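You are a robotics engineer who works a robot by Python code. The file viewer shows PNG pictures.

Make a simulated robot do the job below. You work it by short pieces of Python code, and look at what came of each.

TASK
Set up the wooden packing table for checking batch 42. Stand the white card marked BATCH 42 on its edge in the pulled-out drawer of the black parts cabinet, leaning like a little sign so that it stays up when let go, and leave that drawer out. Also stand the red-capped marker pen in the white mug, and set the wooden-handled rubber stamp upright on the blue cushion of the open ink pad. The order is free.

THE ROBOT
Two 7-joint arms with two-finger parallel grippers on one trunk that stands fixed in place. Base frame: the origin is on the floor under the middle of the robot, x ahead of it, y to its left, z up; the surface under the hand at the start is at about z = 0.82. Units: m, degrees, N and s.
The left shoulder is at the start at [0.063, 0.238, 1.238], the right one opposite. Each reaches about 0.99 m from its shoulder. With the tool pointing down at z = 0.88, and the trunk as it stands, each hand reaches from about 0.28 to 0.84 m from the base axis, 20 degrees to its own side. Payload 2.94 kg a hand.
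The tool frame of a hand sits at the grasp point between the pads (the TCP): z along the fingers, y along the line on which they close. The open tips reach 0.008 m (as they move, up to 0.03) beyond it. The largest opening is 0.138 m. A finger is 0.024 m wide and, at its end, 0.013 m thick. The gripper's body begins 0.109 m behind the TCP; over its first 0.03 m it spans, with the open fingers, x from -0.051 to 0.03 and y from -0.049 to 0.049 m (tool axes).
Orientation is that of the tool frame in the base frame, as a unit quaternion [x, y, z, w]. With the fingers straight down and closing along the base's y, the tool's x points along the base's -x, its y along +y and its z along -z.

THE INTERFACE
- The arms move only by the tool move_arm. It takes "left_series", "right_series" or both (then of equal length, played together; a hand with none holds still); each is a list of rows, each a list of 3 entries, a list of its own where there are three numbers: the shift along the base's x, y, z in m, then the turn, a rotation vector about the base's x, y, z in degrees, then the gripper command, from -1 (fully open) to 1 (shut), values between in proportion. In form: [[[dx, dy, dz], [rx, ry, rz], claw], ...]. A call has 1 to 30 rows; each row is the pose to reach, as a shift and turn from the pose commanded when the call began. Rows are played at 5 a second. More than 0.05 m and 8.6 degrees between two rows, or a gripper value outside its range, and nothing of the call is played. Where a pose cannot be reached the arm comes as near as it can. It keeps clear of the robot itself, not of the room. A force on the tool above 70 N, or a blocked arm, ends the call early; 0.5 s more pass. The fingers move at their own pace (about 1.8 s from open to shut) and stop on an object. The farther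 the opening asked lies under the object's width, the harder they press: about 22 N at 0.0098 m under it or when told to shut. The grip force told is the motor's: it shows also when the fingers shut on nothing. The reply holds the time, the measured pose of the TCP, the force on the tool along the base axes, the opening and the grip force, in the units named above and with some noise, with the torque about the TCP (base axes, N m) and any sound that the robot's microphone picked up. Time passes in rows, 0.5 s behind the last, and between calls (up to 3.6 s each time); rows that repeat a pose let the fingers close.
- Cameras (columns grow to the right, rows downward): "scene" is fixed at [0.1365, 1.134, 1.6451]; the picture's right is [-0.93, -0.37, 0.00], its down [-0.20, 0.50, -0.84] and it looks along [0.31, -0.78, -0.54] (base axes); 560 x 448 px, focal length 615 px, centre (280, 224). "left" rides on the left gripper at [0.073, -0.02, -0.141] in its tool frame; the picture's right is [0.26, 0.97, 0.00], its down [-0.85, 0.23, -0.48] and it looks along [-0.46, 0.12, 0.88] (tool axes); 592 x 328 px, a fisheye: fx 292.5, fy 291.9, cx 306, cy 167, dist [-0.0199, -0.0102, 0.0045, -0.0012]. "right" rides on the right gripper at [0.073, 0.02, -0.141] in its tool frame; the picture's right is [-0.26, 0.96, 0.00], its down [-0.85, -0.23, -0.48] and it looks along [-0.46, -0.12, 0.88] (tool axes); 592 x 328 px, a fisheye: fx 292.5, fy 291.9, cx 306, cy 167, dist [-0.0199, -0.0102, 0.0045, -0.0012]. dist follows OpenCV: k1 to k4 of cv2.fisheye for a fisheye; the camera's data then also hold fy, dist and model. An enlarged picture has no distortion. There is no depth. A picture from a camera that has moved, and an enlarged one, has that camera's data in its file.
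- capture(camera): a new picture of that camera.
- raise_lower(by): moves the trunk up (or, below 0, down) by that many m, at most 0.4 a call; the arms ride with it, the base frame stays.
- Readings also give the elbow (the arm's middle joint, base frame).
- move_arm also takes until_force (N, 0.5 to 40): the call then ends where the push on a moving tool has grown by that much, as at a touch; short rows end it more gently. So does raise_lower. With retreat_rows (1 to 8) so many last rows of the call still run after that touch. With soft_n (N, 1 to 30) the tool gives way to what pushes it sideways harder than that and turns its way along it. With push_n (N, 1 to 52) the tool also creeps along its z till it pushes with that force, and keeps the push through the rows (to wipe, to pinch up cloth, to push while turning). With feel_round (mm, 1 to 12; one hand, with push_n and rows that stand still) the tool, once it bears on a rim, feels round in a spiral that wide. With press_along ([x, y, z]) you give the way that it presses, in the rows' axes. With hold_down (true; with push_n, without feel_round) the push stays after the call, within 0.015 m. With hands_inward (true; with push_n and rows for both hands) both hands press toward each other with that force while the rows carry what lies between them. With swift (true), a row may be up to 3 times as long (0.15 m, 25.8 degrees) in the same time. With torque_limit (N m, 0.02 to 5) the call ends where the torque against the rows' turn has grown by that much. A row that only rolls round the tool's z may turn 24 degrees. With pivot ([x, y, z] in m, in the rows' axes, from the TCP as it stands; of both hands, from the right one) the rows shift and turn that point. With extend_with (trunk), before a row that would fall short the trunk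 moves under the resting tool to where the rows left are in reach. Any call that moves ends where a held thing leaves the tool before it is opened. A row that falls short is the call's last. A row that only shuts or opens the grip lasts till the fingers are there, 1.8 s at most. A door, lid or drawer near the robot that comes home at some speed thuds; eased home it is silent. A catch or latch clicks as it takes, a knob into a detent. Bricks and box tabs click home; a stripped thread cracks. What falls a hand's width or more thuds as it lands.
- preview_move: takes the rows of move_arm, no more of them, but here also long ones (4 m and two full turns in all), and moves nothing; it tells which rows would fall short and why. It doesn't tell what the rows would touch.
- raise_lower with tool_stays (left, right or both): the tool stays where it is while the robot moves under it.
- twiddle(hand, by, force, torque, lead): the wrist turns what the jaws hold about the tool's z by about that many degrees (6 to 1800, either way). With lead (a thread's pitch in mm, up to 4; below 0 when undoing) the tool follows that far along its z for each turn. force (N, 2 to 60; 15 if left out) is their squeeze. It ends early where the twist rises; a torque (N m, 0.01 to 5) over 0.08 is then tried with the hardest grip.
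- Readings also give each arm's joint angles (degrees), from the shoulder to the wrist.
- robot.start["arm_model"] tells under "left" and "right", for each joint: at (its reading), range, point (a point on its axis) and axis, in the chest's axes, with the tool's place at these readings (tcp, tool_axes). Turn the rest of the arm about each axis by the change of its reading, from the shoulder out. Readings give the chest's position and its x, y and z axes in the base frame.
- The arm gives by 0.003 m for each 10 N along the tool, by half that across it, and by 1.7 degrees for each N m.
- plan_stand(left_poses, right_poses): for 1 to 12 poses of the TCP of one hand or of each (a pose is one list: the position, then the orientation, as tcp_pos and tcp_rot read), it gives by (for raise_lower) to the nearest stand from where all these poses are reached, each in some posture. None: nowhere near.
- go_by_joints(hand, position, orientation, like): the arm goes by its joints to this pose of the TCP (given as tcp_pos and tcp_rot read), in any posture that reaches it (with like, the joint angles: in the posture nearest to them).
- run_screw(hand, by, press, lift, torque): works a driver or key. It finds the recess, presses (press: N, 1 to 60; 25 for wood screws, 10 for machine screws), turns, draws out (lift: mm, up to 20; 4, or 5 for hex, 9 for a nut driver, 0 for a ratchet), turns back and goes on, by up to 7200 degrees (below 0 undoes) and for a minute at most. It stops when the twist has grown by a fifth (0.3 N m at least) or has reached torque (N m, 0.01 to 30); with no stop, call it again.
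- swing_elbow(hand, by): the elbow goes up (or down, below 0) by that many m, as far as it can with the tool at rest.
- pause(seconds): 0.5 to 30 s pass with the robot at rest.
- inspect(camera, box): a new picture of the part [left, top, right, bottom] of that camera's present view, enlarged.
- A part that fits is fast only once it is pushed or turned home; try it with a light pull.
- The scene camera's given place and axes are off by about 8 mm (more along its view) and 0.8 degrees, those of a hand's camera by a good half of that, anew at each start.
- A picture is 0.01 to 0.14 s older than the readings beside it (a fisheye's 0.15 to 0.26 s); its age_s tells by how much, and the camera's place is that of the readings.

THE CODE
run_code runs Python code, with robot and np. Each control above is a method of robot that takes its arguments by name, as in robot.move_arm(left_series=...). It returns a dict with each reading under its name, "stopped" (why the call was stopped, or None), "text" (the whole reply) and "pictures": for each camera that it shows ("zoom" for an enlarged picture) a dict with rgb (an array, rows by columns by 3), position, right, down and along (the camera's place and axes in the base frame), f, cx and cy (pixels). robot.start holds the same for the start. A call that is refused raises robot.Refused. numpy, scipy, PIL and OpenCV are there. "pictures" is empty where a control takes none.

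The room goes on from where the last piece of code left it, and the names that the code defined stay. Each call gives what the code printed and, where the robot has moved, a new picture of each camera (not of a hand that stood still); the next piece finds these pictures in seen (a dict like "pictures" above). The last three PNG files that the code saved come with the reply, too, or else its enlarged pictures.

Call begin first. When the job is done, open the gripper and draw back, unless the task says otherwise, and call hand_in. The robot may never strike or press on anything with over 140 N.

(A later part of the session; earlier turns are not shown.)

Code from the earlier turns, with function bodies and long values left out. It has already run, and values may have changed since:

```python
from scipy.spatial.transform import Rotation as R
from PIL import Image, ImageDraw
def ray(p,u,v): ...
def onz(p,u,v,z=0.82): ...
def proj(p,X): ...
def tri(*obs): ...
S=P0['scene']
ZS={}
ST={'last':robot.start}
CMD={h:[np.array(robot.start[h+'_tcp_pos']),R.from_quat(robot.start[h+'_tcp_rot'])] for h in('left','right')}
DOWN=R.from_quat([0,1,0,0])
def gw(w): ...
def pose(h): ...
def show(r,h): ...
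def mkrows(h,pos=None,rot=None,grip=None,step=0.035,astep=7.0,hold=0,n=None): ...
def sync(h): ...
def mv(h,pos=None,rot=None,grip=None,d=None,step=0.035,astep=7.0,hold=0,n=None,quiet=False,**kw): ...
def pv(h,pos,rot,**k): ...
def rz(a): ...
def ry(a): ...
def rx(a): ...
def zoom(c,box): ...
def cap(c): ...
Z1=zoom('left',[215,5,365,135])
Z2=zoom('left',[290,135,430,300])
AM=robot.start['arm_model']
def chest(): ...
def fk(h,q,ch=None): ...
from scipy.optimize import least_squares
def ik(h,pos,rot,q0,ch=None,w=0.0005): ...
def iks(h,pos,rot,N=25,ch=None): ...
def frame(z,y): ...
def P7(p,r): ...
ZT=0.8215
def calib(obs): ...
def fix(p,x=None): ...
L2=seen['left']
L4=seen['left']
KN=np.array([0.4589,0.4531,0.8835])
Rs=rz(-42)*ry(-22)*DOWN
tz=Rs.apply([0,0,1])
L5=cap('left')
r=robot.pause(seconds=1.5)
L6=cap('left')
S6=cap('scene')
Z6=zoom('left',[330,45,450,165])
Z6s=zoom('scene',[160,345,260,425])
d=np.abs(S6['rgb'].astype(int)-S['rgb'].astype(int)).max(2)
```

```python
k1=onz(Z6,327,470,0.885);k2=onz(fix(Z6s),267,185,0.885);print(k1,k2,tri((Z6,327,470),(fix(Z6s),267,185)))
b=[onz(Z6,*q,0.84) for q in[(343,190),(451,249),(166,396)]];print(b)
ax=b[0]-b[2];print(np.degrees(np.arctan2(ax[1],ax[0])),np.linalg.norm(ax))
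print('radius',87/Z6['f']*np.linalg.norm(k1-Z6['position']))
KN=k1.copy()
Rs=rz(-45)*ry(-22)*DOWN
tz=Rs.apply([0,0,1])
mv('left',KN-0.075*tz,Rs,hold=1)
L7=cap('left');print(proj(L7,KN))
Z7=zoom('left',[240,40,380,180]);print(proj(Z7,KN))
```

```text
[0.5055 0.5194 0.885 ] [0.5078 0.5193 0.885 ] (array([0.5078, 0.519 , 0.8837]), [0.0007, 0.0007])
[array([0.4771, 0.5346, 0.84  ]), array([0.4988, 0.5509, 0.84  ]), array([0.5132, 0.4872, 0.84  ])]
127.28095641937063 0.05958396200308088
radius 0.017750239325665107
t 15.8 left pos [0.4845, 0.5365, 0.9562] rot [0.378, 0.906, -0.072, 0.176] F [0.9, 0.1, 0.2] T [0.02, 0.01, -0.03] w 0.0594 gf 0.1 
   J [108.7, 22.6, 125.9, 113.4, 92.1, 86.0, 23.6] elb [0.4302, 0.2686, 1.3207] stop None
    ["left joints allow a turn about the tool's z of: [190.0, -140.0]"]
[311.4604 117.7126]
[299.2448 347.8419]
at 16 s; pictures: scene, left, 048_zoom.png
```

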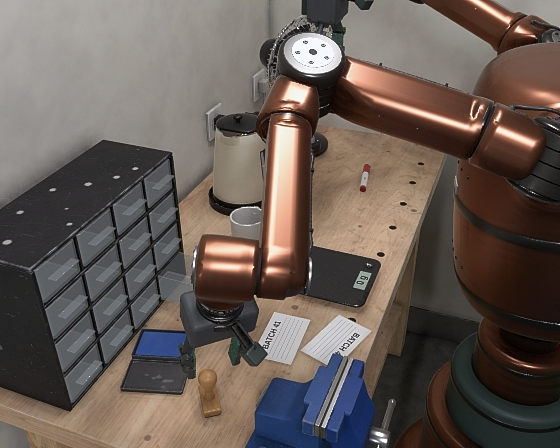

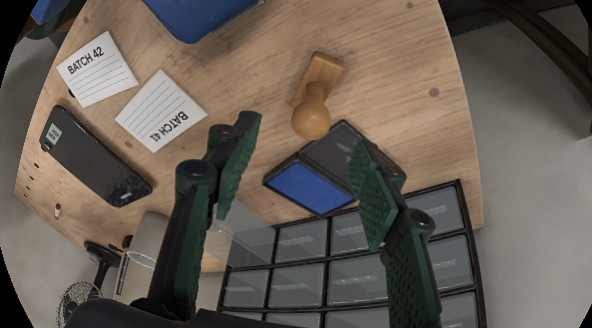

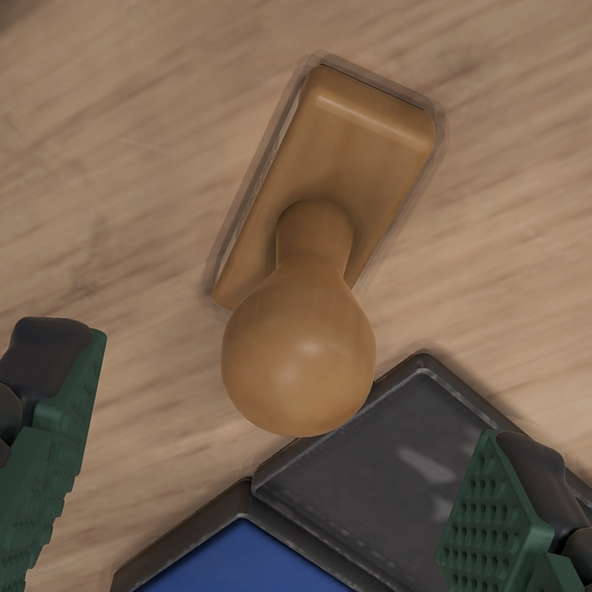

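```python
X,e=tri((Z7,298,360),(Z6,327,470),(fix(Z6s),267,185));print(X,e, 77/Z7['f']*np.linalg.norm(X-Z7['position']))
KN=X
mv('left',KN-0.009*tz,Rs,step=0.012,hold=1,until_force=4)
Z8=zoom('left',[220,70,400,250])
Z8s=zoom('scene',[150,315,270,425])
```

```text
[0.5079 0.5185 0.8841] [0.0012, 0.0013, 0.0004] 0.015880762480148667
t 19.1 left pos [0.506, 0.5206, 0.8925] rot [0.378, 0.906, -0.071, 0.176] F [-0.4, -0.9, 0.0] T [0.03, 0.01, 0.0] w 0.0594 gf 0.1 
   J [103.8, 20.1, 132.7, 111.2, 99.6, 82.0, 24.2] elb [0.439, 0.2607, 1.2832] stop None
    ["left joints allow a turn about the tool's z of: [200.0, -140.0]"]
at 19 s; pictures: scene, left, 051_zoom.png, 052_zoom.png
```

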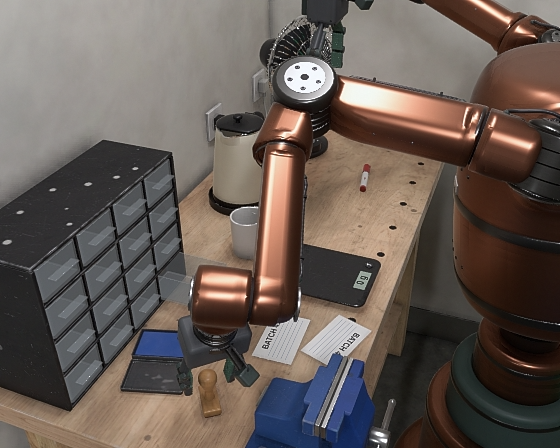

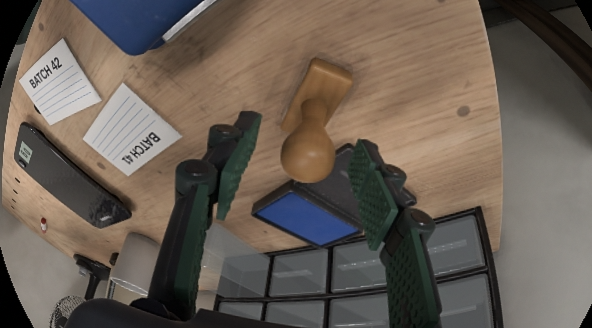

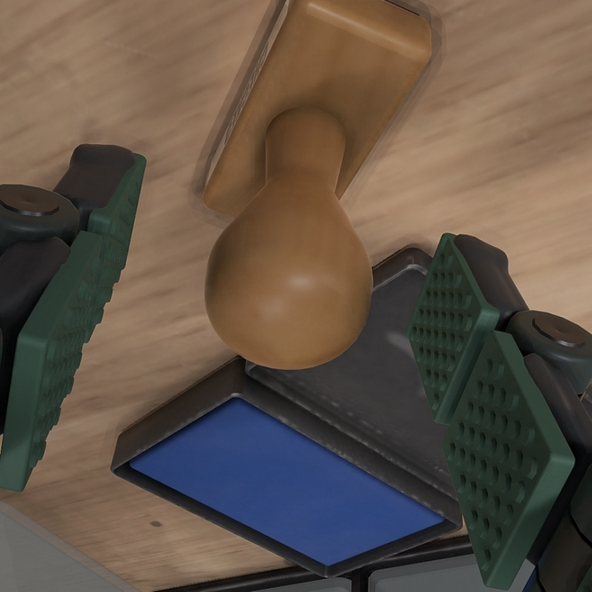

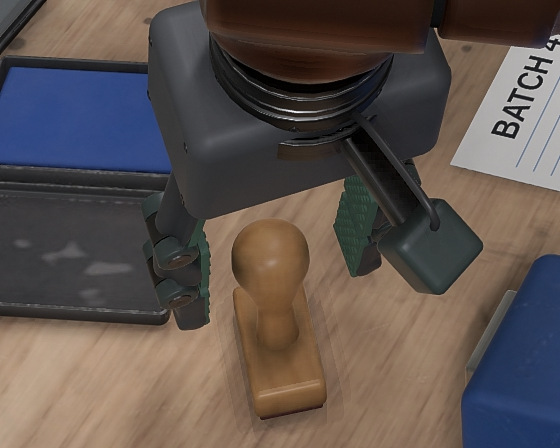

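```python
mv('left',grip=gw(0.036),hold=1,quiet=True)
mv('left',grip=gw(0.021),hold=3)
Z9=zoom('left',[220,50,400,230])
mv('left',d=[0,0,0.06],step=0.015,hold=1)
Z10=zoom('left',[220,50,400,230])
Z10s=zoom('scene',[140,280,270,425])
```

```text
t 21.5 left pos [0.5059, 0.5205, 0.8923] rot [0.377, 0.907, -0.072, 0.176] F [0.4, -0.7, 0.7] T [-0.01, 0.04, 0.02] w 0.0309 gf 19.1 
   J [103.8, 20.1, 132.7, 111.2, 99.5, 82.0, 24.3] elb [0.4405, 0.2622, 1.2822] stop None
    ["left joints allow a turn about the tool's z of: [200.0, -140.0]"]
t 23.0 left pos [0.5046, 0.5192, 0.953] rot [0.376, 0.906, -0.074, 0.177] F [-0.2, -0.2, -0.9] T [0.01, 0.0, 0.03] w 0.0309 gf 19.6 
   J [109.0, 20.2, 127.5, 112.8, 93.7, 85.2, 26.4] elb [0.434, 0.2552, 1.322] stop None
    ["left joints allow a turn about the tool's z of: [200.0, -140.0]"]
at 23 s; pictures: scene, left, 056_zoom.png, 058_zoom.png, 059_zoom.png
```

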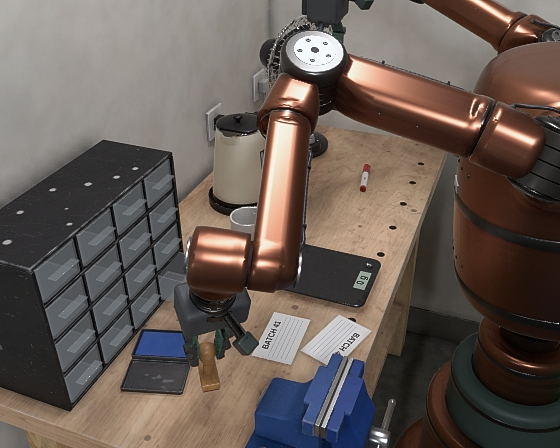

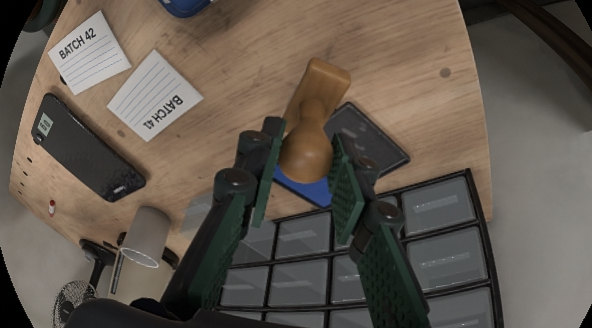

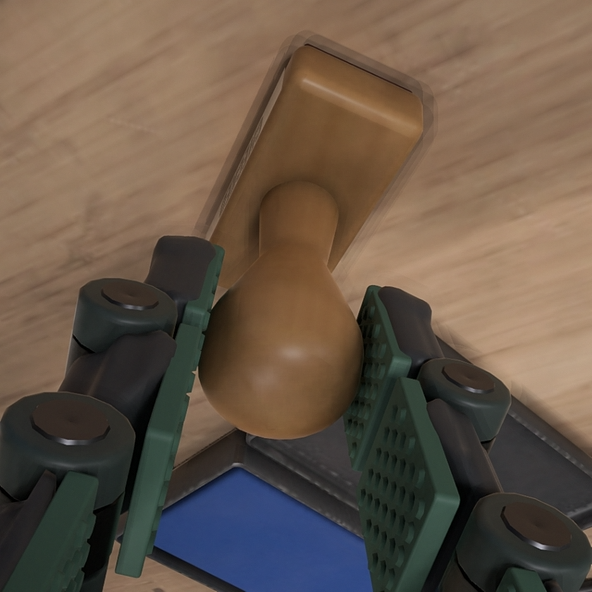

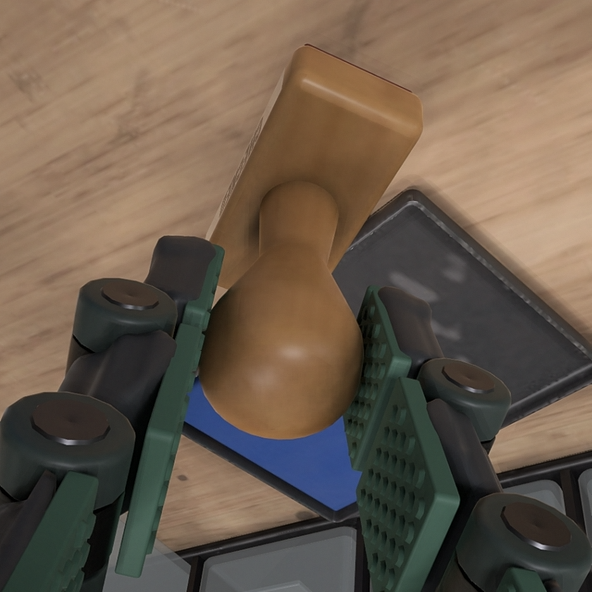

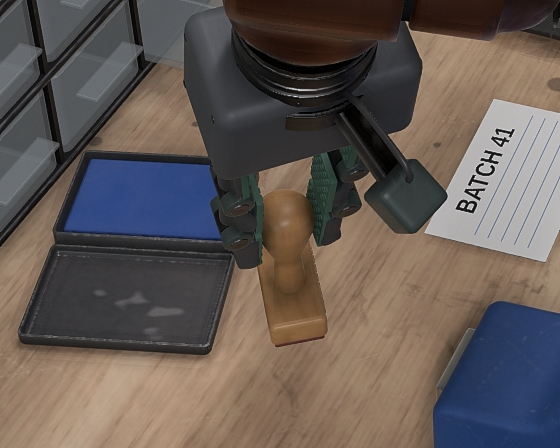

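```python
pc=[tri((Z2,*a),(ZS[1],*b),(Z8,*c)) for a,b,c in[((99,348),(364,260),(130,465)),((220,340),(448,255),(238,398)),((222,511),(455,384),(444,519)),((108,519),(378,387),(328,564))]]
print(pc);PC=np.mean([p[0] for p in pc],0);print(PC)
off=KN-np.array([0.5059,0.5205,0.8923]);print(off)
Rp=rz(22)*ry(-22)*DOWN
tgt=np.array([PC[0]-0.002,PC[1]-0.0006,0])-rz(67).apply(off)*np.array([1,1,0])
mv('left',[0.56,0.45,0.955],Rp,step=0.02,astep=6,quiet=True)
mv('left',[tgt[0],tgt[1],0.93],Rp,step=0.02,hold=1)
Z11=zoom('left',[220,30,400,210])
Z11s=zoom('scene',[110,270,240,400])
```

```text
[(array([0.6065, 0.387 , 0.8335]), [0.0019, 0.0005, 0.0014]), (array([0.5871, 0.4465, 0.8342]), [0.0009, 0.0005, 0.0012]), (array([0.6847, 0.4756, 0.8342]), [0.0009, 0.001, 0.0002]), (array([0.7032, 0.4163, 0.8337]), [0.0012, 0.0011, 0.0001])]
[0.6454 0.4313 0.8339]
[ 0.002  -0.002  -0.0082]
t 27.6 left pos [0.6405, 0.4306, 0.9306] rot [-0.185, 0.964, 0.037, 0.187] F [-0.5, -0.5, -0.6] T [-0.02, -0.01, -0.01] w 0.0309 gf 19.1 
   J [109.3, -8.5, 129.6, 111.7, 112.5, 61.6, 112.5] elb [0.4065, 0.0785, 1.2523] stop None
    ["left joints allow a turn about the tool's z of: [330.0, -60.0]"]
at 28 s; pictures: scene, left, 063_zoom.png, 064_zoom.png
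```

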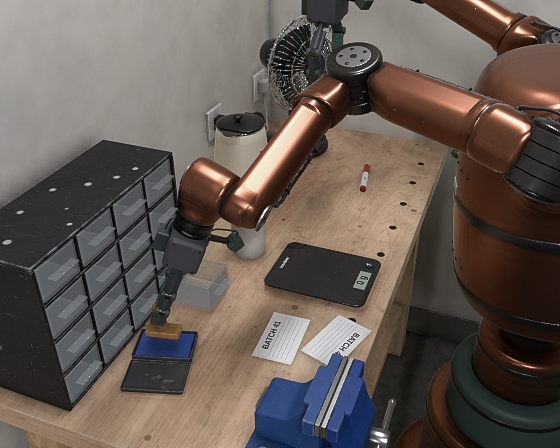

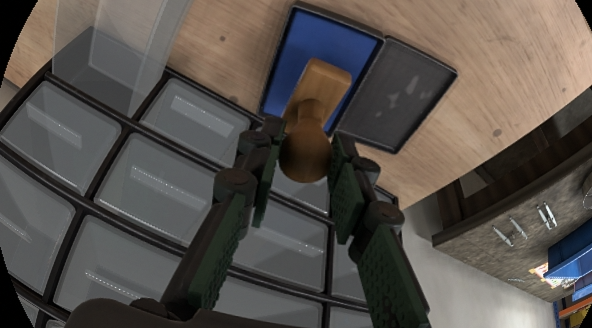

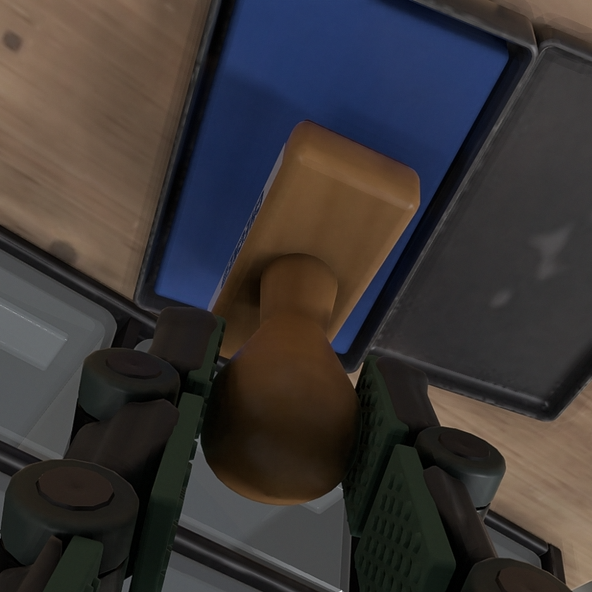

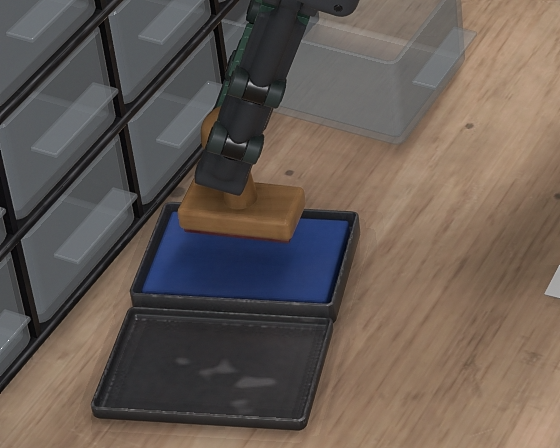

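```python
mv('left',[tgt[0],tgt[1],0.912],Rp,step=0.009,quiet=True)
mv('left',[tgt[0],tgt[1],0.898],Rp,step=0.0015,until_force=2.5)
r=robot.pause(seconds=0.6);ST['last']=r;show(r,'left')
Z11=zoom('left',[220,10,400,190])
Z11s=zoom('scene',[115,290,215,390])
```

```text
t 30.7 left pos [0.6411, 0.4283, 0.9073] rot [-0.185, 0.964, 0.037, 0.187] F [-0.3, -0.1, 0.5] T [-0.01, 0.04, -0.02] w 0.0309 gf 19.7 
   J [107.0, -9.1, 130.7, 110.8, 115.4, 60.4, 111.8] elb [0.406, 0.0777, 1.2393] stop stopped in row 8 (left hand): the force on the tool changed by as much as was asked; the commanded pose now lies on the row's line, as far along as the tool got
    ["left joints allow a turn about the tool's z of: [330.0, -60.0]", "stopped in row 8 (left hand): the force on the tool changed by as much as was asked; the commanded pose now lies on the row's line, as far along as the tool got"]
t 31.3 left pos [0.6401, 0.4293, 0.9063] rot [-0.185, 0.964, 0.037, 0.187] F [-0.5, -0.4, 1.1] T [-0.06, -0.04, 0.01] w 0.0309 gf 19.5 
   J [107.0, -9.0, 130.7, 110.8, 115.4, 60.5, 111.7] elb [0.406, 0.0777, 1.2393] stop None
at 31 s; pictures: scene, left, 069_zoom.png, 070_zoom.png
```

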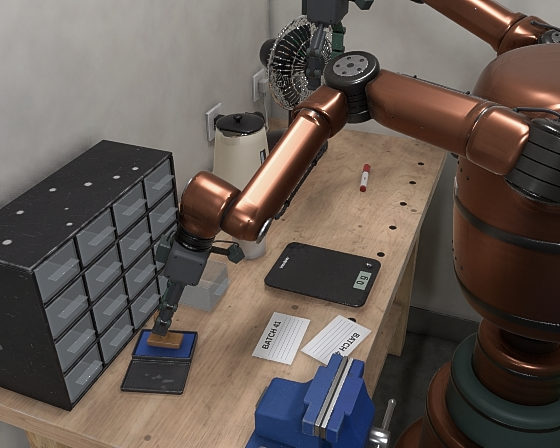

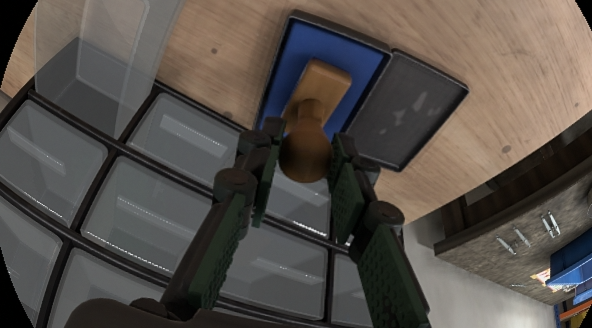

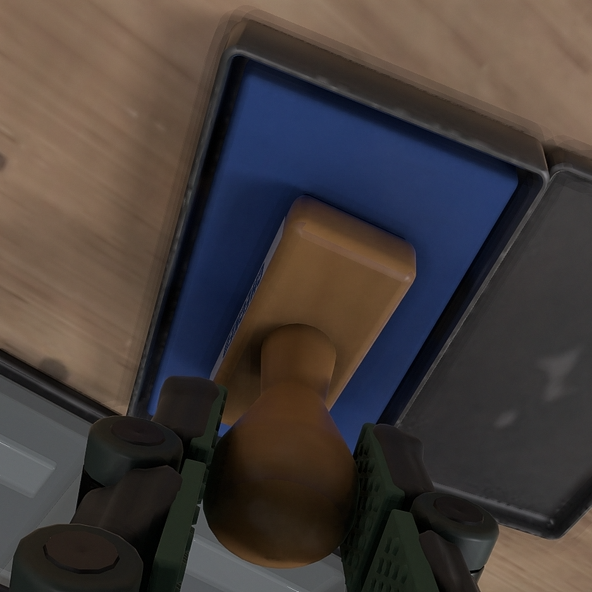

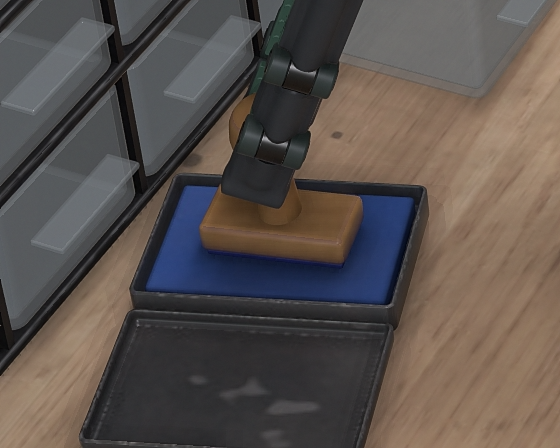

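```python
mv('left',grip=gw(0.036),hold=1,quiet=True)
mv('left',grip=gw(0.055),hold=1,quiet=True)
tz=Rp.apply([0,0,1])
mv('left',d=-0.08*tz,step=0.016,quiet=True)
mv('left',[0.50,0.33,1.0],DOWN,quiet=True)
mv('left',[0.37,0.29,0.95],DOWN,hold=1)
Z12s=zoom('scene',[115,290,215,390])
```

```text
t 38.0 left pos [0.4062, 0.3027, 0.9603] rot [-0.004, 1.0, 0.0, -0.001] F [-0.2, 0.5, 0.5] T [0.02, -0.02, 0.0] w 0.0554 gf 0.1 
   J [139.2, -14.1, 146.7, 143.9, 86.1, 61.3, 90.3] elb [0.3099, -0.003, 1.3835] stop None
    ['left hand out of reach, approached as far as the arm can: row 4 (row 4: joint 3, 4 at its end (1 is at the shoulder); short by 0.011 m and 0.0 degrees)', "left joints allow a turn about the tool's z of: [260.0, -80.0]"]
at 38 s; pictures: scene, left, 077_zoom.png
```

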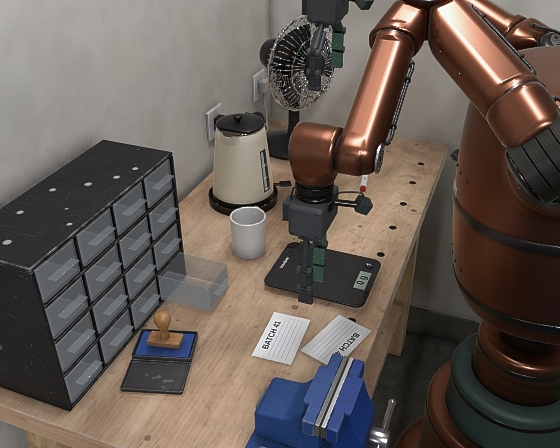

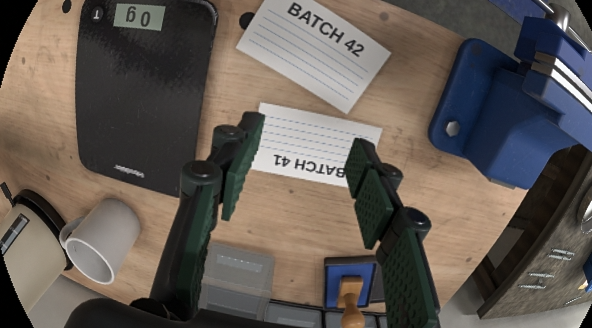

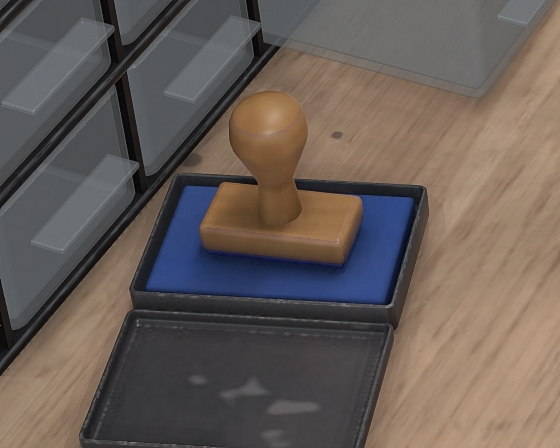

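```python
L8=seen['left']
print([onz(L8,*q,ZT) for q in[(391,53),(347,114),(236,47)]])
cp,cR=chest();print(cp)
for dz in(0,0.12):
  print('dz',dz)
  for p,y in(([0.352,0.293,0.846],-17),([0.312,0.29,0.846],-40)):
    print(p,y);iks('left',p,rz(y)*DOWN,N=20,ch=(cp+[0,0,dz],cR))
print(robot.plan_stand(left_poses=[P7([0.352,0.293,0.846],rz(-17)*DOWN),P7([0.31,0.29,0.846],rz(-40)*DOWN),P7([0.31,0.29,0.92],rz(-40)*DOWN)])['text'])
```

```text
[array([0.335 , 0.366 , 0.8215]), array([0.4089, 0.3438, 0.8215]), array([0.3707, 0.22  , 0.8215])]
[0.027  0.0004 1.1983]
dz 0
[0.352, 0.293, 0.846] -17
[  67.   86.  -82.  129. -100.   68. -137.] elbow [0.2232 0.5859 1.2383]
[  39.   81.  -48.  129. -103.   82. -140.] elbow [0.1933 0.5969 1.1593]
[  15.   54.   -9.  129. -118.  113. -154.] elbow [0.1427 0.5431 0.9817]
[ -58.  145.   33.  123.  -82.   37. -141.] elbow [0.2624 0.4877 1.3764]
[0.312, 0.29, 0.846] -40
[  63.   88.  -80.  136. -103.   68. -155.] elbow [0.2075 0.5927 1.2378]
[  46.   86.  -60.  136. -104.   75. -157.] elbow [0.1894 0.6009 1.1981]
[  12.   61.  -13.  135. -114.  107. -170.] elbow [0.1248 0.5699 1.0159]
[ -56.  145.   30.  130.  -89.   35. -155.] elbow [0.258  0.4862 1.3845]
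dz 0.12
[0.352, 0.293, 0.846] -17
[  58.   76.  -88.  120. -113.   59. -134.] elbow [0.2541 0.5693 1.2901]
[  41.   74.  -67.  120. -116.   69. -139.] elbow [0.2146 0.5812 1.2411]
[   5.   50.  -32.  136.   41. -101.   38.] elbow [0.0825 0.5239 1.0629]
[  -1.   32.  -21.  134.   30. -113.   23.] elbow [0.0466 0.4398 0.9932]
[   6.   50.  -17.  120. -132.   99. -162.] elbow [0.0953 0.5265 1.0677]
[0.312, 0.29, 0.846] -40
[  55.   77.  -88.  126. -118.   60. -151.] elbow [0.2403 0.5766 1.2869]
[  6.  62. -43. 142.  42. -91.  25.] elbow [0.0889 0.5682 1.1225]
[  13.   65.  -34.  126. -125.   85. -170.] elbow [0.1218 0.578  1.1499]
[  -7.   32.  -22.  139.   27. -113.   -1.] elbow [0.0067 0.437  0.994 ]
[  -3.   42.   -9.  127. -138.  105.  170.] elbow [0.0398 0.4983 1.0359]
by: 0.0
at 38 s; pictures: scene
```

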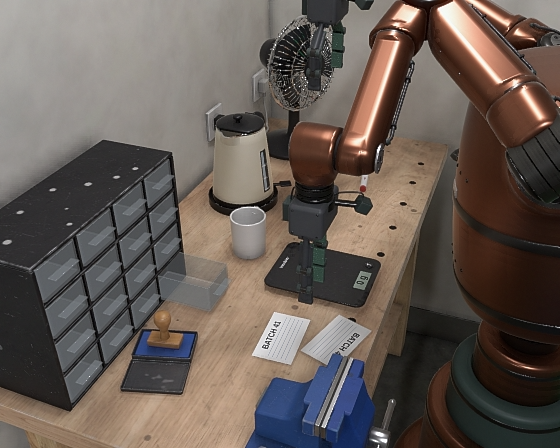

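```python
mv('left',[0.44,0.36,1.05],DOWN,quiet=True)
mv('left',[0.42,0.42,1.20],DOWN)
tp=np.array([0.42,0.42,1.15]);tr=rz(10)*DOWN
q,e=ik('left',tp,tr,[75,80,-82,115,-85,90,-120]);print(q,e)
q0=np.array(ST['last']['left_joint angles'])
for t in np.linspace(0,1,9):
    T,_,pts=fk('left',q0+(q-q0)*t);print(round(t,2),T,pts[3],pts[5])
```

```text
t 41.0 left pos [0.42, 0.4178, 1.2036] rot [0.001, 1.0, 0.0, -0.002] F [-0.5, -0.6, 0.8] T [0.01, 0.03, -0.03] w 0.0554 gf 0.0 
   J [148.0, 3.4, 113.9, 119.7, 45.7, 80.7, 97.6] elb [0.2857, 0.0888, 1.4962] stop None
    ["left joints allow a turn about the tool's z of: [300.0, -90.0]"]
[  89.348   104.0247  -67.7581  105.9173  -69.0253  100.2638 -145.1592] 3.369152406526454e-06
0.0 [0.4203 0.4172 1.2045] [0.2874 0.0875 1.4958] [0.4211 0.4172 1.4615]
0.12 [0.2584 0.5322 1.2385] [0.321  0.1743 1.4999] [0.3075 0.5302 1.4908]
0.25 [0.0718 0.5411 1.2887] [0.3389 0.2601 1.4883] [0.1731 0.572  1.5229]
0.38 [-0.0595  0.442   1.3642] [0.3406 0.3402 1.4659] [0.065  0.5365 1.5683]
0.5 [-0.0686  0.2865  1.4433] [0.3272 0.4123 1.4372] [0.0279 0.447  1.6193]
0.62 [0.055  0.1591 1.4811] [0.2991 0.4753 1.406 ] [0.0817 0.3502 1.6509]
0.75 [0.2484 0.1344 1.4385] [0.2565 0.5282 1.3758] [0.2061 0.2971 1.633 ]
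0.88 [0.4025 0.2357 1.3132] [0.1992 0.5692 1.3505] [0.3433 0.3212 1.5483]
1.0 [0.42 0.42 1.15] [0.1283 0.5946 1.3343] [0.42   0.4199 1.407 ]
at 41 s; pictures: scene, left
```

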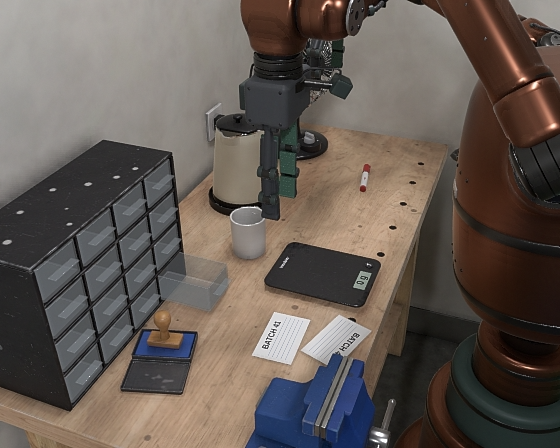

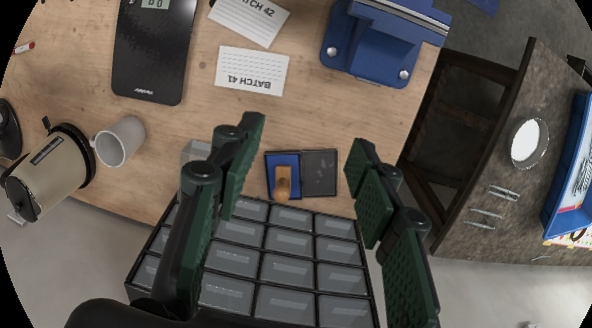

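```python
def jac(h,q):
    t,r,_=fk(h,q);J=np.zeros((6,7))
    for i in range(7):
        q2=np.array(q,float);q2[i]+=0.1;t2,r2,_=fk(h,q2)
        J[:,i]=np.r_[t2-t,(r2*r.inv()).as_rotvec()]/0.1
    return J
def trace(h,q,sgn,N=120,every=8):
    q=np.array(q,float);p,r,_=fk(h,q);prev=None;rg=np.array(AM[h]['range'])
    for k in range(N):
        J=jac(h,q);n=np.linalg.svd(J)[2][-1]
        if prev is None: n*=sgn*np.sign(n[2])
        elif n@prev<0:n=-n
        prev=n;q=q+4*n
        for _ in range(2):
            t,rr,_2=fk(h,q);q+=np.linalg.pinv(jac(h,q))@np.r_[p-t,(r*rr.inv()).as_rotvec()]
        ok=np.all((q>rg[:,0])&(q<rg[:,1]))
        if k%every==0: print(np.round(q),fk(h,q)[2][3],'' if ok else 'LIMIT')
trace('left',q0,-1)
```

```text
[146.   2. 112. 120.  47.  82.  96.] [0.2958 0.0832 1.4857] 
[130.  -4.  95. 121.  55.  98.  85.] [0.3578 0.0706 1.3977] 
[112.  -4.  77. 122.  60. 114.  76.] [0.4055 0.0945 1.3065] 
[ 96.   1.  59. 122.  63. 132.  66.] [0.4344 0.1514 1.2214] LIMIT
[ 82.  11.  43. 121.  60. 150.  54.] [0.4401 0.232  1.1553] LIMIT
[ 74.  20.  32. 119.  48. 164.  35.] [0.4289 0.3018 1.1231] LIMIT
[ 71.  25.  25. 116.  29. 172.  13.] [0.42   0.3343 1.1152] LIMIT
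[ 70.  27.  23. 112.   7. 177.  -9.] [0.4165 0.3464 1.1147] LIMIT
[ 70.  27.  23. 108. -15. 181. -32.] [0.4166 0.3479 1.1167] LIMIT
[ 71.  26.  26. 104. -37. 186. -53.] [0.4199 0.3398 1.1205] LIMIT
[ 74.  22.  32. 101. -60. 193. -73.] [0.428  0.3143 1.129 ] LIMIT
[ 81.  14.  44. 100. -80. 207. -85.] [0.44   0.2542 1.1553] LIMIT
[ 93.   4.  61. 100. -94. 224. -87.] [0.4397 0.177  1.2113] LIMIT
[ 108.   -2.   79.  101. -105.  241.  -83.] [0.4185 0.117  1.2863] LIMIT
[ 124.   -3.   99.  101. -114.  257.  -77.] [0.3799 0.0845 1.3686] LIMIT
at 41 s; pictures: none, as the robot has not moved
```

```python
def gbj(h,p,r,like=None):
    kw={} if like is None else {'like':[float(x) for x in like]}
    try:
        res=robot.go_by_joints(hand=h,position=[float(x) for x in p],orientation=[float(x) for x in r.as_quat()],**kw)
    except robot.Refused as e:
        print('refused',e);return None
    ST['last']=res;CMD[h]=[np.array(p,float),r];show(res,h);return res
tp=np.array([0.42,0.42,1.22]);tr=rz(10)*DOWN
q,e=ik('left',tp,tr,[100,90,-80,110,-65,90,-140]);print(q,e)
res=gbj('left',tp,tr,q)
```

```text
[ 106.3258  101.6235  -76.4567   99.4858  -66.8579  109.0191 -145.6869] 1.66585710617891e-06
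refused it found no way there; nothing moved
at 41 s; pictures: scene
```

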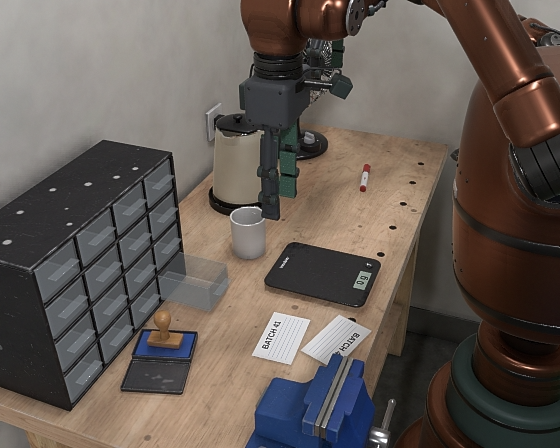

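```python
def follow(h,q,p1,r1,n=12):
    q=np.array(q,float);p0,r0,_=fk(h,q)
    for i in range(1,n+1):
        p=p0+(np.array(p1)-p0)*i/n;r=R.from_rotvec((r1*r0.inv()).as_rotvec()*i/n)*r0
        q,e=ik(h,p,r,q)
    return q,e
tp=np.array([0.66,0.42,1.32]);tr=ry(-55)*DOWN
q1,e=follow('left',q0,tp,tr);print(q1,e)
trace('left',q1,-1,N=130,every=6)
```

```text
[150.349    7.2808 129.1917 116.8014 106.3296  63.7213  83.6521] 1.0959296832607917e-06
[149.   6. 127. 117. 107.  66.  84.] [0.2907 0.0998 1.4996] 
[137.  -0. 115. 117. 113.  80.  89.] [0.3384 0.0804 1.4361] 
[125.  -3. 101. 116. 119.  92.  95.] [0.3791 0.0828 1.3685] 
[112.  -3.  88. 116. 127. 104. 102.] [0.411  0.1051 1.3017] 
[100.   0.  75. 114. 137. 113. 110.] [0.4322 0.1447 1.2404] 
[ 90.   6.  65. 112. 149. 121. 121.] [0.4416 0.1968 1.1899] LIMIT
[ 82.  13.  55. 109. 163. 125. 134.] [0.4397 0.2546 1.1535] LIMIT
[ 75.  21.  47. 106. 177. 126. 147.] [0.4287 0.3136 1.131 ] LIMIT
[ 70.  30.  39. 103. 192. 124. 160.] [0.4097 0.372  1.121 ] LIMIT
[ 66.  40.  31. 100. 207. 119. 172.] [0.383  0.4294 1.1234] LIMIT
[ 62.  50.  22.  97. 221. 112. 183.] [0.3485 0.4837 1.1391] LIMIT
[ 60.  62.  12.  95. 233. 102. 192.] [0.3074 0.5308 1.1692] LIMIT
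[ 60.  73.  -0.  94. 245.  91. 199.] [0.2635 0.5651 1.2118] LIMIT
[ 64.  84. -15.  94. 255.  80. 203.] [0.2234 0.5828 1.2598] LIMIT
[ 73.  92. -32.  94. 262.  72. 205.] [0.1945 0.5867 1.3005] LIMIT
[ 86.  96. -50.  94. 266.  66. 205.] [0.1768 0.5846 1.329 ] LIMIT
[101.  98. -68.  95. 269.  62. 205.] [0.1652 0.5811 1.3496] LIMIT
[116.  99. -87.  95. 271.  58. 205.] [0.1564 0.5768 1.3668] LIMIT
[ 131.   98. -105.   95.  274.   55.  205.] [0.1485 0.5715 1.3834] LIMIT
[ 146.   97. -123.   95.  276.   51.  205.] [0.1404 0.5643 1.4021] LIMIT
[ 159.   94. -141.   94.  281.   46.  204.] [0.1312 0.5529 1.4262] LIMIT
[ 170.   88. -159.   94.  289.   38.  201.] [0.1209 0.5332 1.4589] LIMIT
at 41 s; pictures: none, as the robot has not moved
```

```python
qg,e=ik('left',np.array([0.42,0.42,1.15]),rz(10)*DOWN,[89,90,-75,110,-70,90,-145]);print(qg,e)
rg=np.array(AM['left']['range'])
def planpath(h,qa,qb,N,cost):
    Q0=np.linspace(qa,qb,N+2)[1:-1]
    rg=np.array(AM[h]['range']);lo=np.tile(rg[:,0]+6,N);hi=np.tile(rg[:,1]-6,N)
    def f(x):
        Q=np.vstack([qa,x.reshape(N,7),qb]);out=list((np.diff(Q,axis=0)/100).ravel())
        for q in Q[1:-1]: out+=cost(q)
        return np.array(out)
    s=least_squares(f,np.clip(Q0.ravel(),lo+.1,hi-.1),bounds=(lo,hi),max_nfev=40)
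    return np.vstack([qa,s.x.reshape(N,7),qb])
def cost(q):
    T,r,pts=fk('left',q)
    return list((T-[0.48,0.48,1.27])*2.0)+[20*max(0,1.12-pts[3][2]),20*max(0,1.22-pts[5][2]),20*max(0,1.18-T[2]),20*max(0,T[0]-0.62)]
Q=planpath('left',q0,qg,7,cost)
for q in Q:
    T,r,pts=fk('left',q);print(np.round(q),T,'z',r.apply([0,0,1]).round(2),'el',pts[3],'wr',pts[5])
```

```text
[  93.0315  104.2057  -71.8397  106.0175  -68.9269   99.8385 -145.3266] 7.009727322307007e-07
[148.   3. 114. 120.  46.  81.  98.] [0.4203 0.4172 1.2045] z [-0.  0. -1.] el [0.2874 0.0875 1.4958] wr [0.4211 0.4172 1.4615]
[129.  -1.  97.  97.  39.  90.  67.] [0.46   0.4811 1.2638] z [-0.29  0.35 -0.89] el [0.3666 0.0898 1.4003] wr [0.5347 0.3908 1.4926]
[107.  -2.  80.  80.  29. 101.  37.] [0.4695 0.4985 1.2775] z [-0.67  0.52 -0.53] el [0.4202 0.1193 1.2805] wr [0.642  0.3644 1.413 ]
[ 86.   5.  60.  66.  17. 108.   6.] [0.4698 0.5114 1.3035] z [-0.9   0.44  0.05] el [0.4384 0.1926 1.1653] wr [0.7    0.3978 1.2896]
[ 72.  24.  37.  54.   1. 109. -24.] [0.4651 0.5066 1.4114] z [-0.82 -0.09  0.57] el [0.4209 0.334  1.1183] wr [0.6755 0.5297 1.2656]
[ 53.  57.   6.  54. -22. 109. -54.] [0.5144 0.4268 1.3722] z [-0.19 -0.95  0.26] el [0.3043 0.5221 1.1194] wr [0.563  0.6701 1.3049]
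[ 59.  85. -22.  64. -42. 109. -85.] [0.5126 0.4207 1.2928] z [ 0.06 -0.8  -0.59] el [0.2155 0.5882 1.244 ] wr [0.4984 0.6273 1.4451]
[  76.  100.  -46.   81.  -57.  105. -115.] [0.4788 0.4451 1.2548] z [ 0.12 -0.35 -0.93] el [0.1511 0.5943 1.3201] wr [0.4476 0.5359 1.4932]
[  93.  104.  -72.  106.  -69.  100. -145.] [0.42 0.42 1.15] z [ 0.  0. -1.] el [0.1273 0.5939 1.3367] wr [0.42   0.4199 1.407 ]
at 41 s; pictures: none, as the robot has not moved
```

```python
r=robot.raise_lower(by=0.10);ST['last']=r;sync('left');sync('right');show(r,'left');print(chest())
mv('right',[0.44,-0.28,1.25],DOWN)
for q in Q[1:5]:
    T,rr,pts=fk('left',q)
    if gbj('left',T,rr,q) is None: break
```

```text
t 42.9 left pos [0.4199, 0.4189, 1.3012] rot [0.001, 1.0, 0.001, -0.002] F [0.2, 0.5, 0.1] T [-0.02, 0.01, -0.02] w 0.0554 gf 0.1 
   J [112.3, -4.9, 80.9, 119.5, 61.6, 111.5, 79.6] elb [0.3851, 0.0916, 1.4157] stop None
(array([ 0.0093, -0.    ,  1.2968]), array([[ 0.9996,  0.    ,  0.0286],
       [ 0.    ,  1.    , -0.0001],
       [-0.0286,  0.0001,  0.9996]]))
t 44.9 right pos [0.4408, -0.2789, 1.251] rot [0.0, 1.0, 0.002, 0.001] F [-0.4, -0.2, 0.7] T [-0.02, -0.02, 0.0] w 0.1382 gf 0.0 
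   J [92.7, 82.8, -66.7, 106.7, -69.3, 100.7, -133.0] elb [0.2375, -0.5496, 1.4319] stop None
    ["right joints allow a turn about the tool's z of: [310.0, -40.0]"]
t 46.4 left pos [0.4409, 0.4825, 1.382] rot [0.28, 0.934, 0.134, -0.175] F [-0.2, 0.0, 0.1] T [-0.02, 0.01, 0.01] w 0.0554 gf 0.1 
   J [126.2, -1.2, 93.6, 97.6, 41.4, 92.2, 65.1] elb [0.3464, 0.091, 1.5024] stop None
t 47.8 left pos [0.4486, 0.498, 1.3971] rot [0.44, 0.766, 0.074, -0.464] F [-0.5, -0.4, -0.4] T [0.01, 0.01, -0.02] w 0.0554 gf 0.0 
   J [116.6, -0.6, 94.3, 78.7, 20.2, 96.6, 46.0] elb [0.3777, 0.1109, 1.4492] stop None
t 53.3 left pos [0.4492, 0.5107, 1.4233] rot [-0.41, -0.57, 0.118, 0.702] F [-0.1, 0.7, 0.4] T [-0.02, -0.02, 0.01] w 0.0554 gf 0.0 
   J [115.2, 10.1, 140.7, 67.2, 154.7, -110.8, -117.3] elb [0.4034, 0.173, 1.4435] stop None
refused it found no way there; nothing moved
at 53 s; pictures: scene, right, left
```

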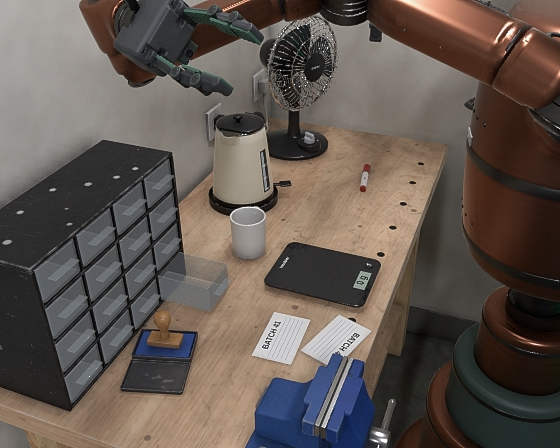

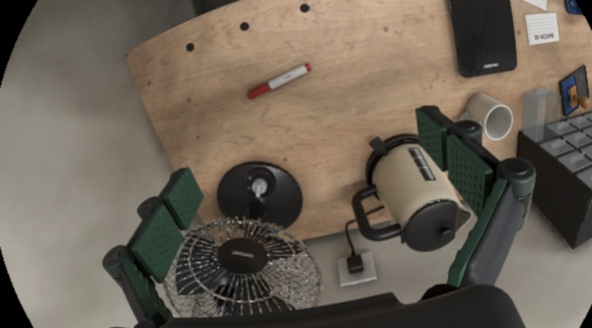

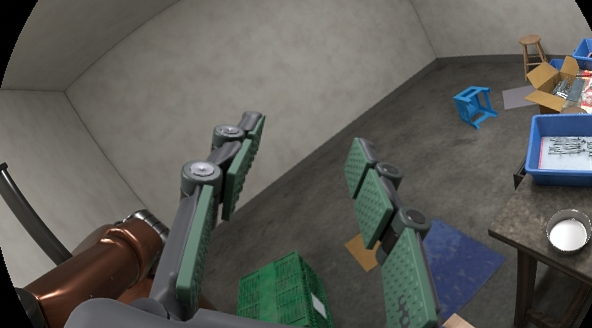

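```python
r=robot.raise_lower(by=0.12);ST['last']=r;sync('left');sync('right');show(r,'left');show(r,'right');print(chest())
for q in ([75,80,-75,95,-75,85,-120],[60,70,-60,80,-60,70,-100],[50,60,-60,70,-60,40,-60]):
    T,rr,pts=fk('left',q);print(q,T,rr.apply([0,0,1]),pts[3],pts[5])
```

```text
t 55.4 left pos [0.4491, 0.5095, 1.5413] rot [-0.41, -0.57, 0.118, 0.702] F [0.0, -0.7, 0.4] T [0.01, 0.02, 0.02] w 0.0554 gf 0.1 
   J [110.6, 8.7, 134.8, 63.4, 158.2, -111.1, -121.8] elb [0.3996, 0.177, 1.5393] stop None
t 55.4 right pos [0.4408, -0.2796, 1.3691] rot [0.0, 1.0, 0.001, 0.0] F [0.1, -0.2, -0.2] T [-0.01, 0.02, -0.02] w 0.1382 gf 0.1 
   J [74.7, 74.0, -42.1, 103.8, -77.0, 113.0, -130.0] elb [0.2638, -0.5425, 1.4858] stop None
(array([0.0026, 0.0001, 1.4166]), array([[ 1.    ,  0.    ,  0.0059],
       [ 0.    ,  1.    , -0.0002],
       [-0.0059,  0.0002,  1.    ]]))
[75, 80, -75, 95, -75, 85, -120] [0.4933 0.3349 1.1991] [-0.0911 -0.0877 -0.992 ] [0.2372 0.5618 1.4838] [0.5167 0.3574 1.4541]
[60, 70, -60, 80, -60, 70, -100] [0.5946 0.25   1.1977] [ 0.0672 -0.5696 -0.8192] [0.2638 0.5474 1.4036] [0.5774 0.3964 1.4083]
[50, 60, -60, 70, -60, 40, -60] [0.7088 0.2467 1.0948] [ 0.4495 -0.5863 -0.674 ] [0.2732 0.5226 1.3235] [0.5933 0.3974 1.2681]
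at 55 s; pictures: scene, right, left
```

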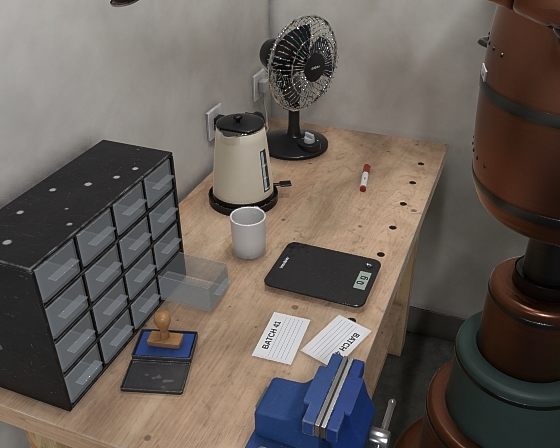

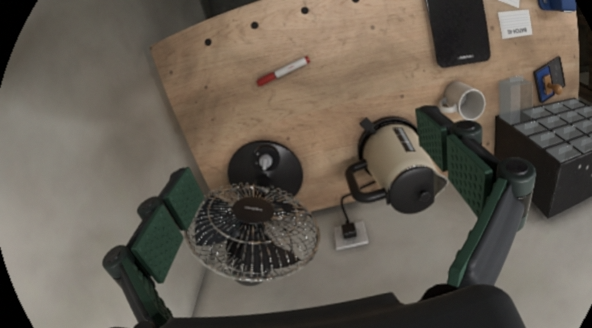

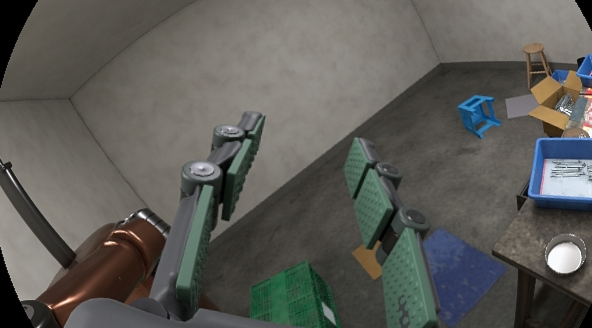

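```python
cands=[]
for tp,tr in (([0.45,0.42,1.38],rz(15)*DOWN),([0.58,0.42,1.40],rz(15)*ry(-35)*DOWN),([0.5,0.55,1.42],rz(40)*ry(-45)*DOWN),([0.55,0.35,1.45],rz(-20)*ry(-60)*DOWN)):
    q,e=ik('left',np.array(tp),tr,[80,80,-75,100,-70,70,-110]);print(np.round(q),e,fk('left',q)[2][3])
    if e<0.01:
        if gbj('left',tp,tr,q) is not None: break
```

```text
[  90.   95.  -71.   95.  -72.  102. -142.] 3.7646542732477637e-06 [0.1546 0.5825 1.5528]
refused it found no way there; nothing moved
[  91.   94.  -70.  102.  -94.   77. -134.] 2.0059824341560497e-06 [0.158  0.5804 1.5558]
t 67.5 left pos [0.58, 0.4207, 1.3993] rot [-0.127, 0.945, 0.039, 0.298] F [0.4, 0.3, 0.8] T [-0.04, 0.02, 0.01] w 0.0554 gf 0.1 
   J [88.1, 93.8, -66.8, 102.1, -95.0, 77.6, -134.0] elb [0.1584, 0.5793, 1.551] stop None
at 68 s; pictures: scene, left
```

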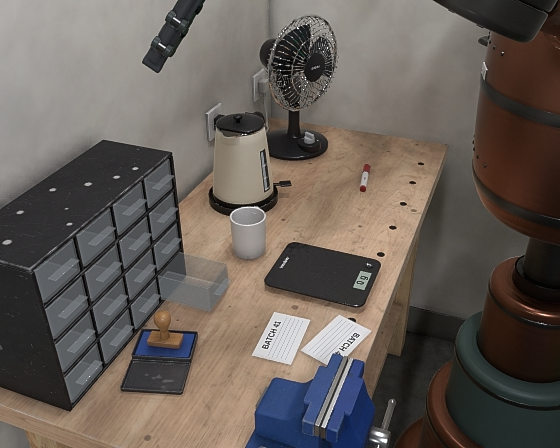

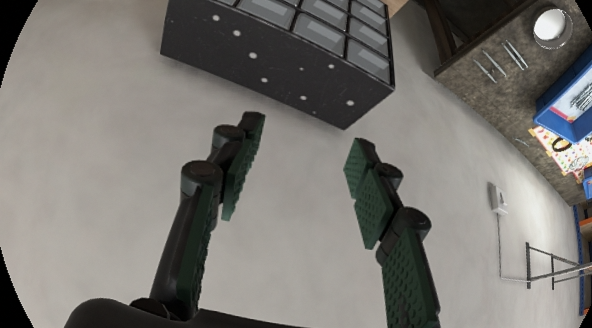

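```python
mv('left',[0.42,0.33,1.24],DOWN,quiet=True)
r=robot.raise_lower(by=-0.12);ST['last']=r;sync('left');sync('right');show(r,'left')
pv('left',[0.345,0.30,0.94],rz(-17)*ry(10)*DOWN)
mv('left',[0.345,0.30,0.94],rz(-17)*ry(10)*DOWN,grip=gw(0.045),hold=1)
Z13=zoom('left',[200,0,420,200])
```

```text
t 71.5 left pos [0.4192, 0.3299, 1.121] rot [-0.002, 1.0, 0.001, 0.0] F [-0.4, 0.4, 0.3] T [0.0, -0.01, -0.01] w 0.0554 gf 0.2 
   J [57.8, 85.9, -45.2, 114.8, -82.6, 95.0, -136.3] elb [0.1929, 0.5894, 1.3462] stop None
every row is in reach
t 73.3 left pos [0.3472, 0.2988, 0.9364] rot [0.149, 0.985, 0.012, -0.087] F [0.5, 0.5, -0.9] T [0.0, -0.06, -0.01] w 0.0453 gf 0.1 
   J [44.5, 75.1, -56.5, 119.0, -98.0, 87.9, -144.9] elb [0.2098, 0.5818, 1.254] stop None
    ["left joints allow a turn about the tool's z of: [20.0, -320.0]"]
at 73 s; pictures: scene, right, left, 102_zoom.png
```

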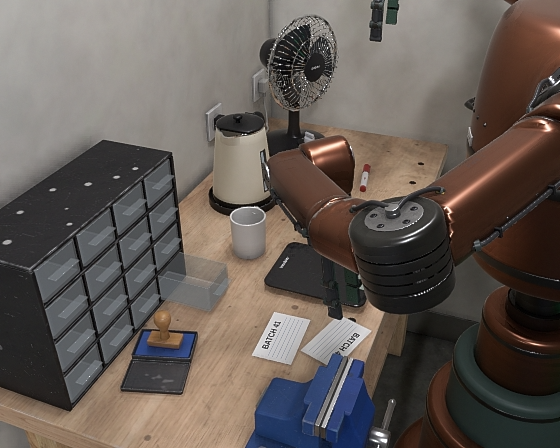

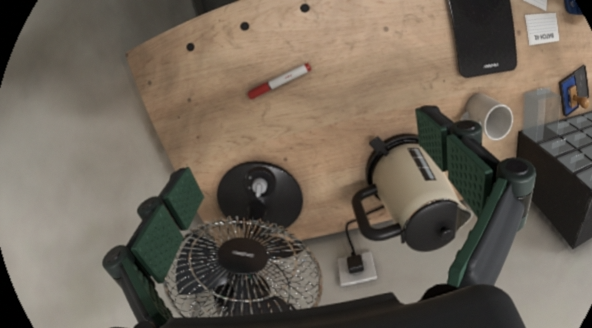

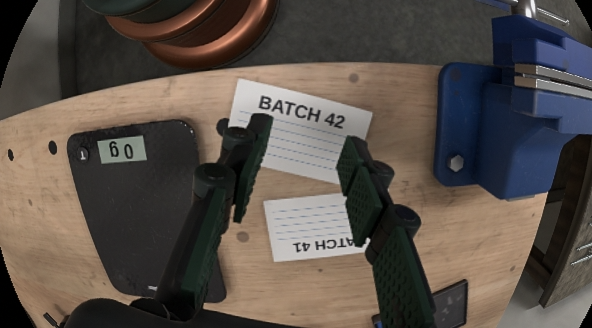

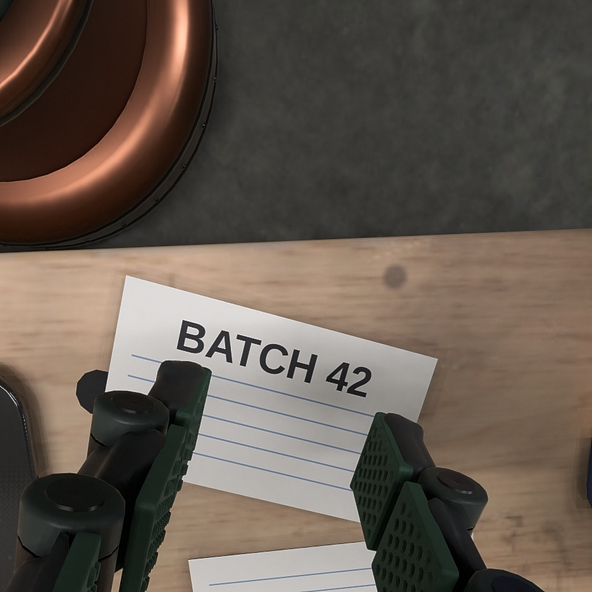

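```python
c0=onz(Z13,126,275,ZT);c1=onz(Z13,437,359,ZT);print(c0,c1,np.linalg.norm(c1-c0))
print('edge',[onz(Z13,*q,ZT) for q in[(0,252),(296,240),(590,229)]])
print(tri((Z13,126,275),(Z1,208,166)),tri((Z13,437,359),(Z1,476,343)))
u=(c1-c0)/np.linalg.norm(c1-c0);v=np.cross([0,0,1],u);cen=(c0+c1)/2-0.038*v;print(cen,np.degrees(np.arctan2(u[1],u[0])))
cp_=cen-0.010*v+0.008*u
Rsl=rz(-8)*DOWN
mv('left',[cp_[0],cp_[1],0.865],Rsl,step=0.02,hold=1)
mv('left',[cp_[0],cp_[1],0.835],Rsl,step=0.002,until_force=3)
r=robot.pause(seconds=0.6);ST['last']=r;show(r,'left')
```

```text
[0.2961 0.2444 0.8215] [0.3341 0.3676 0.8215] 0.128889257451591
edge [array([0.2859, 0.1978, 0.8215]), array([0.2859, 0.3109, 0.8215]), array([0.2863, 0.4261, 0.8215])]
(array([0.296 , 0.2425, 0.8159]), [0.0009, 0.0009]) (array([0.3338, 0.3656, 0.8257]), [0.0009, 0.0009])
[0.3514 0.2948 0.8215] 72.87200750679416
t 74.8 left pos [0.3643, 0.2993, 0.8634] rot [0.072, 0.997, 0.0, -0.001] F [-0.4, -0.1, -0.4] T [0.03, 0.02, -0.01] w 0.0453 gf 0.0 
   J [36.6, 73.5, -57.6, 117.9, -111.4, 75.0, -135.9] elb [0.191, 0.5852, 1.2229] stop None
    ["left joints allow a turn about the tool's z of: [40.0, -330.0]"]
t 77.1 left pos [0.3642, 0.2982, 0.8524] rot [0.072, 0.997, 0.0, -0.001] F [-0.2, 0.0, 0.5] T [0.0, 0.01, -0.01] w 0.0453 gf 0.0 
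   J [36.0, 72.8, -58.2, 117.0, -112.3, 74.2, -136.1] elb [0.189, 0.5813, 1.2134] stop stopped in row 9 (left hand): the force on the tool changed by as much as was asked; the commanded pose now lies on the row's line, as far along as the tool got
    ["left joints allow a turn about the tool's z of: [40.0, -340.0]", "stopped in row 9 (left hand): the force on the tool changed by as much as was asked; the commanded pose now lies on the row's line, as far along as the tool got"]
t 77.7 left pos [0.3643, 0.2982, 0.8524] rot [0.072, 0.997, 0.0, -0.001] F [0.4, 0.0, 0.1] T [-0.03, 0.01, 0.01] w 0.0453 gf 0.0 
   J [36.0, 72.8, -58.2, 117.0, -112.4, 74.2, -136.1] elb [0.189, 0.5813, 1.2134] stop None
at 78 s; pictures: scene, left
```

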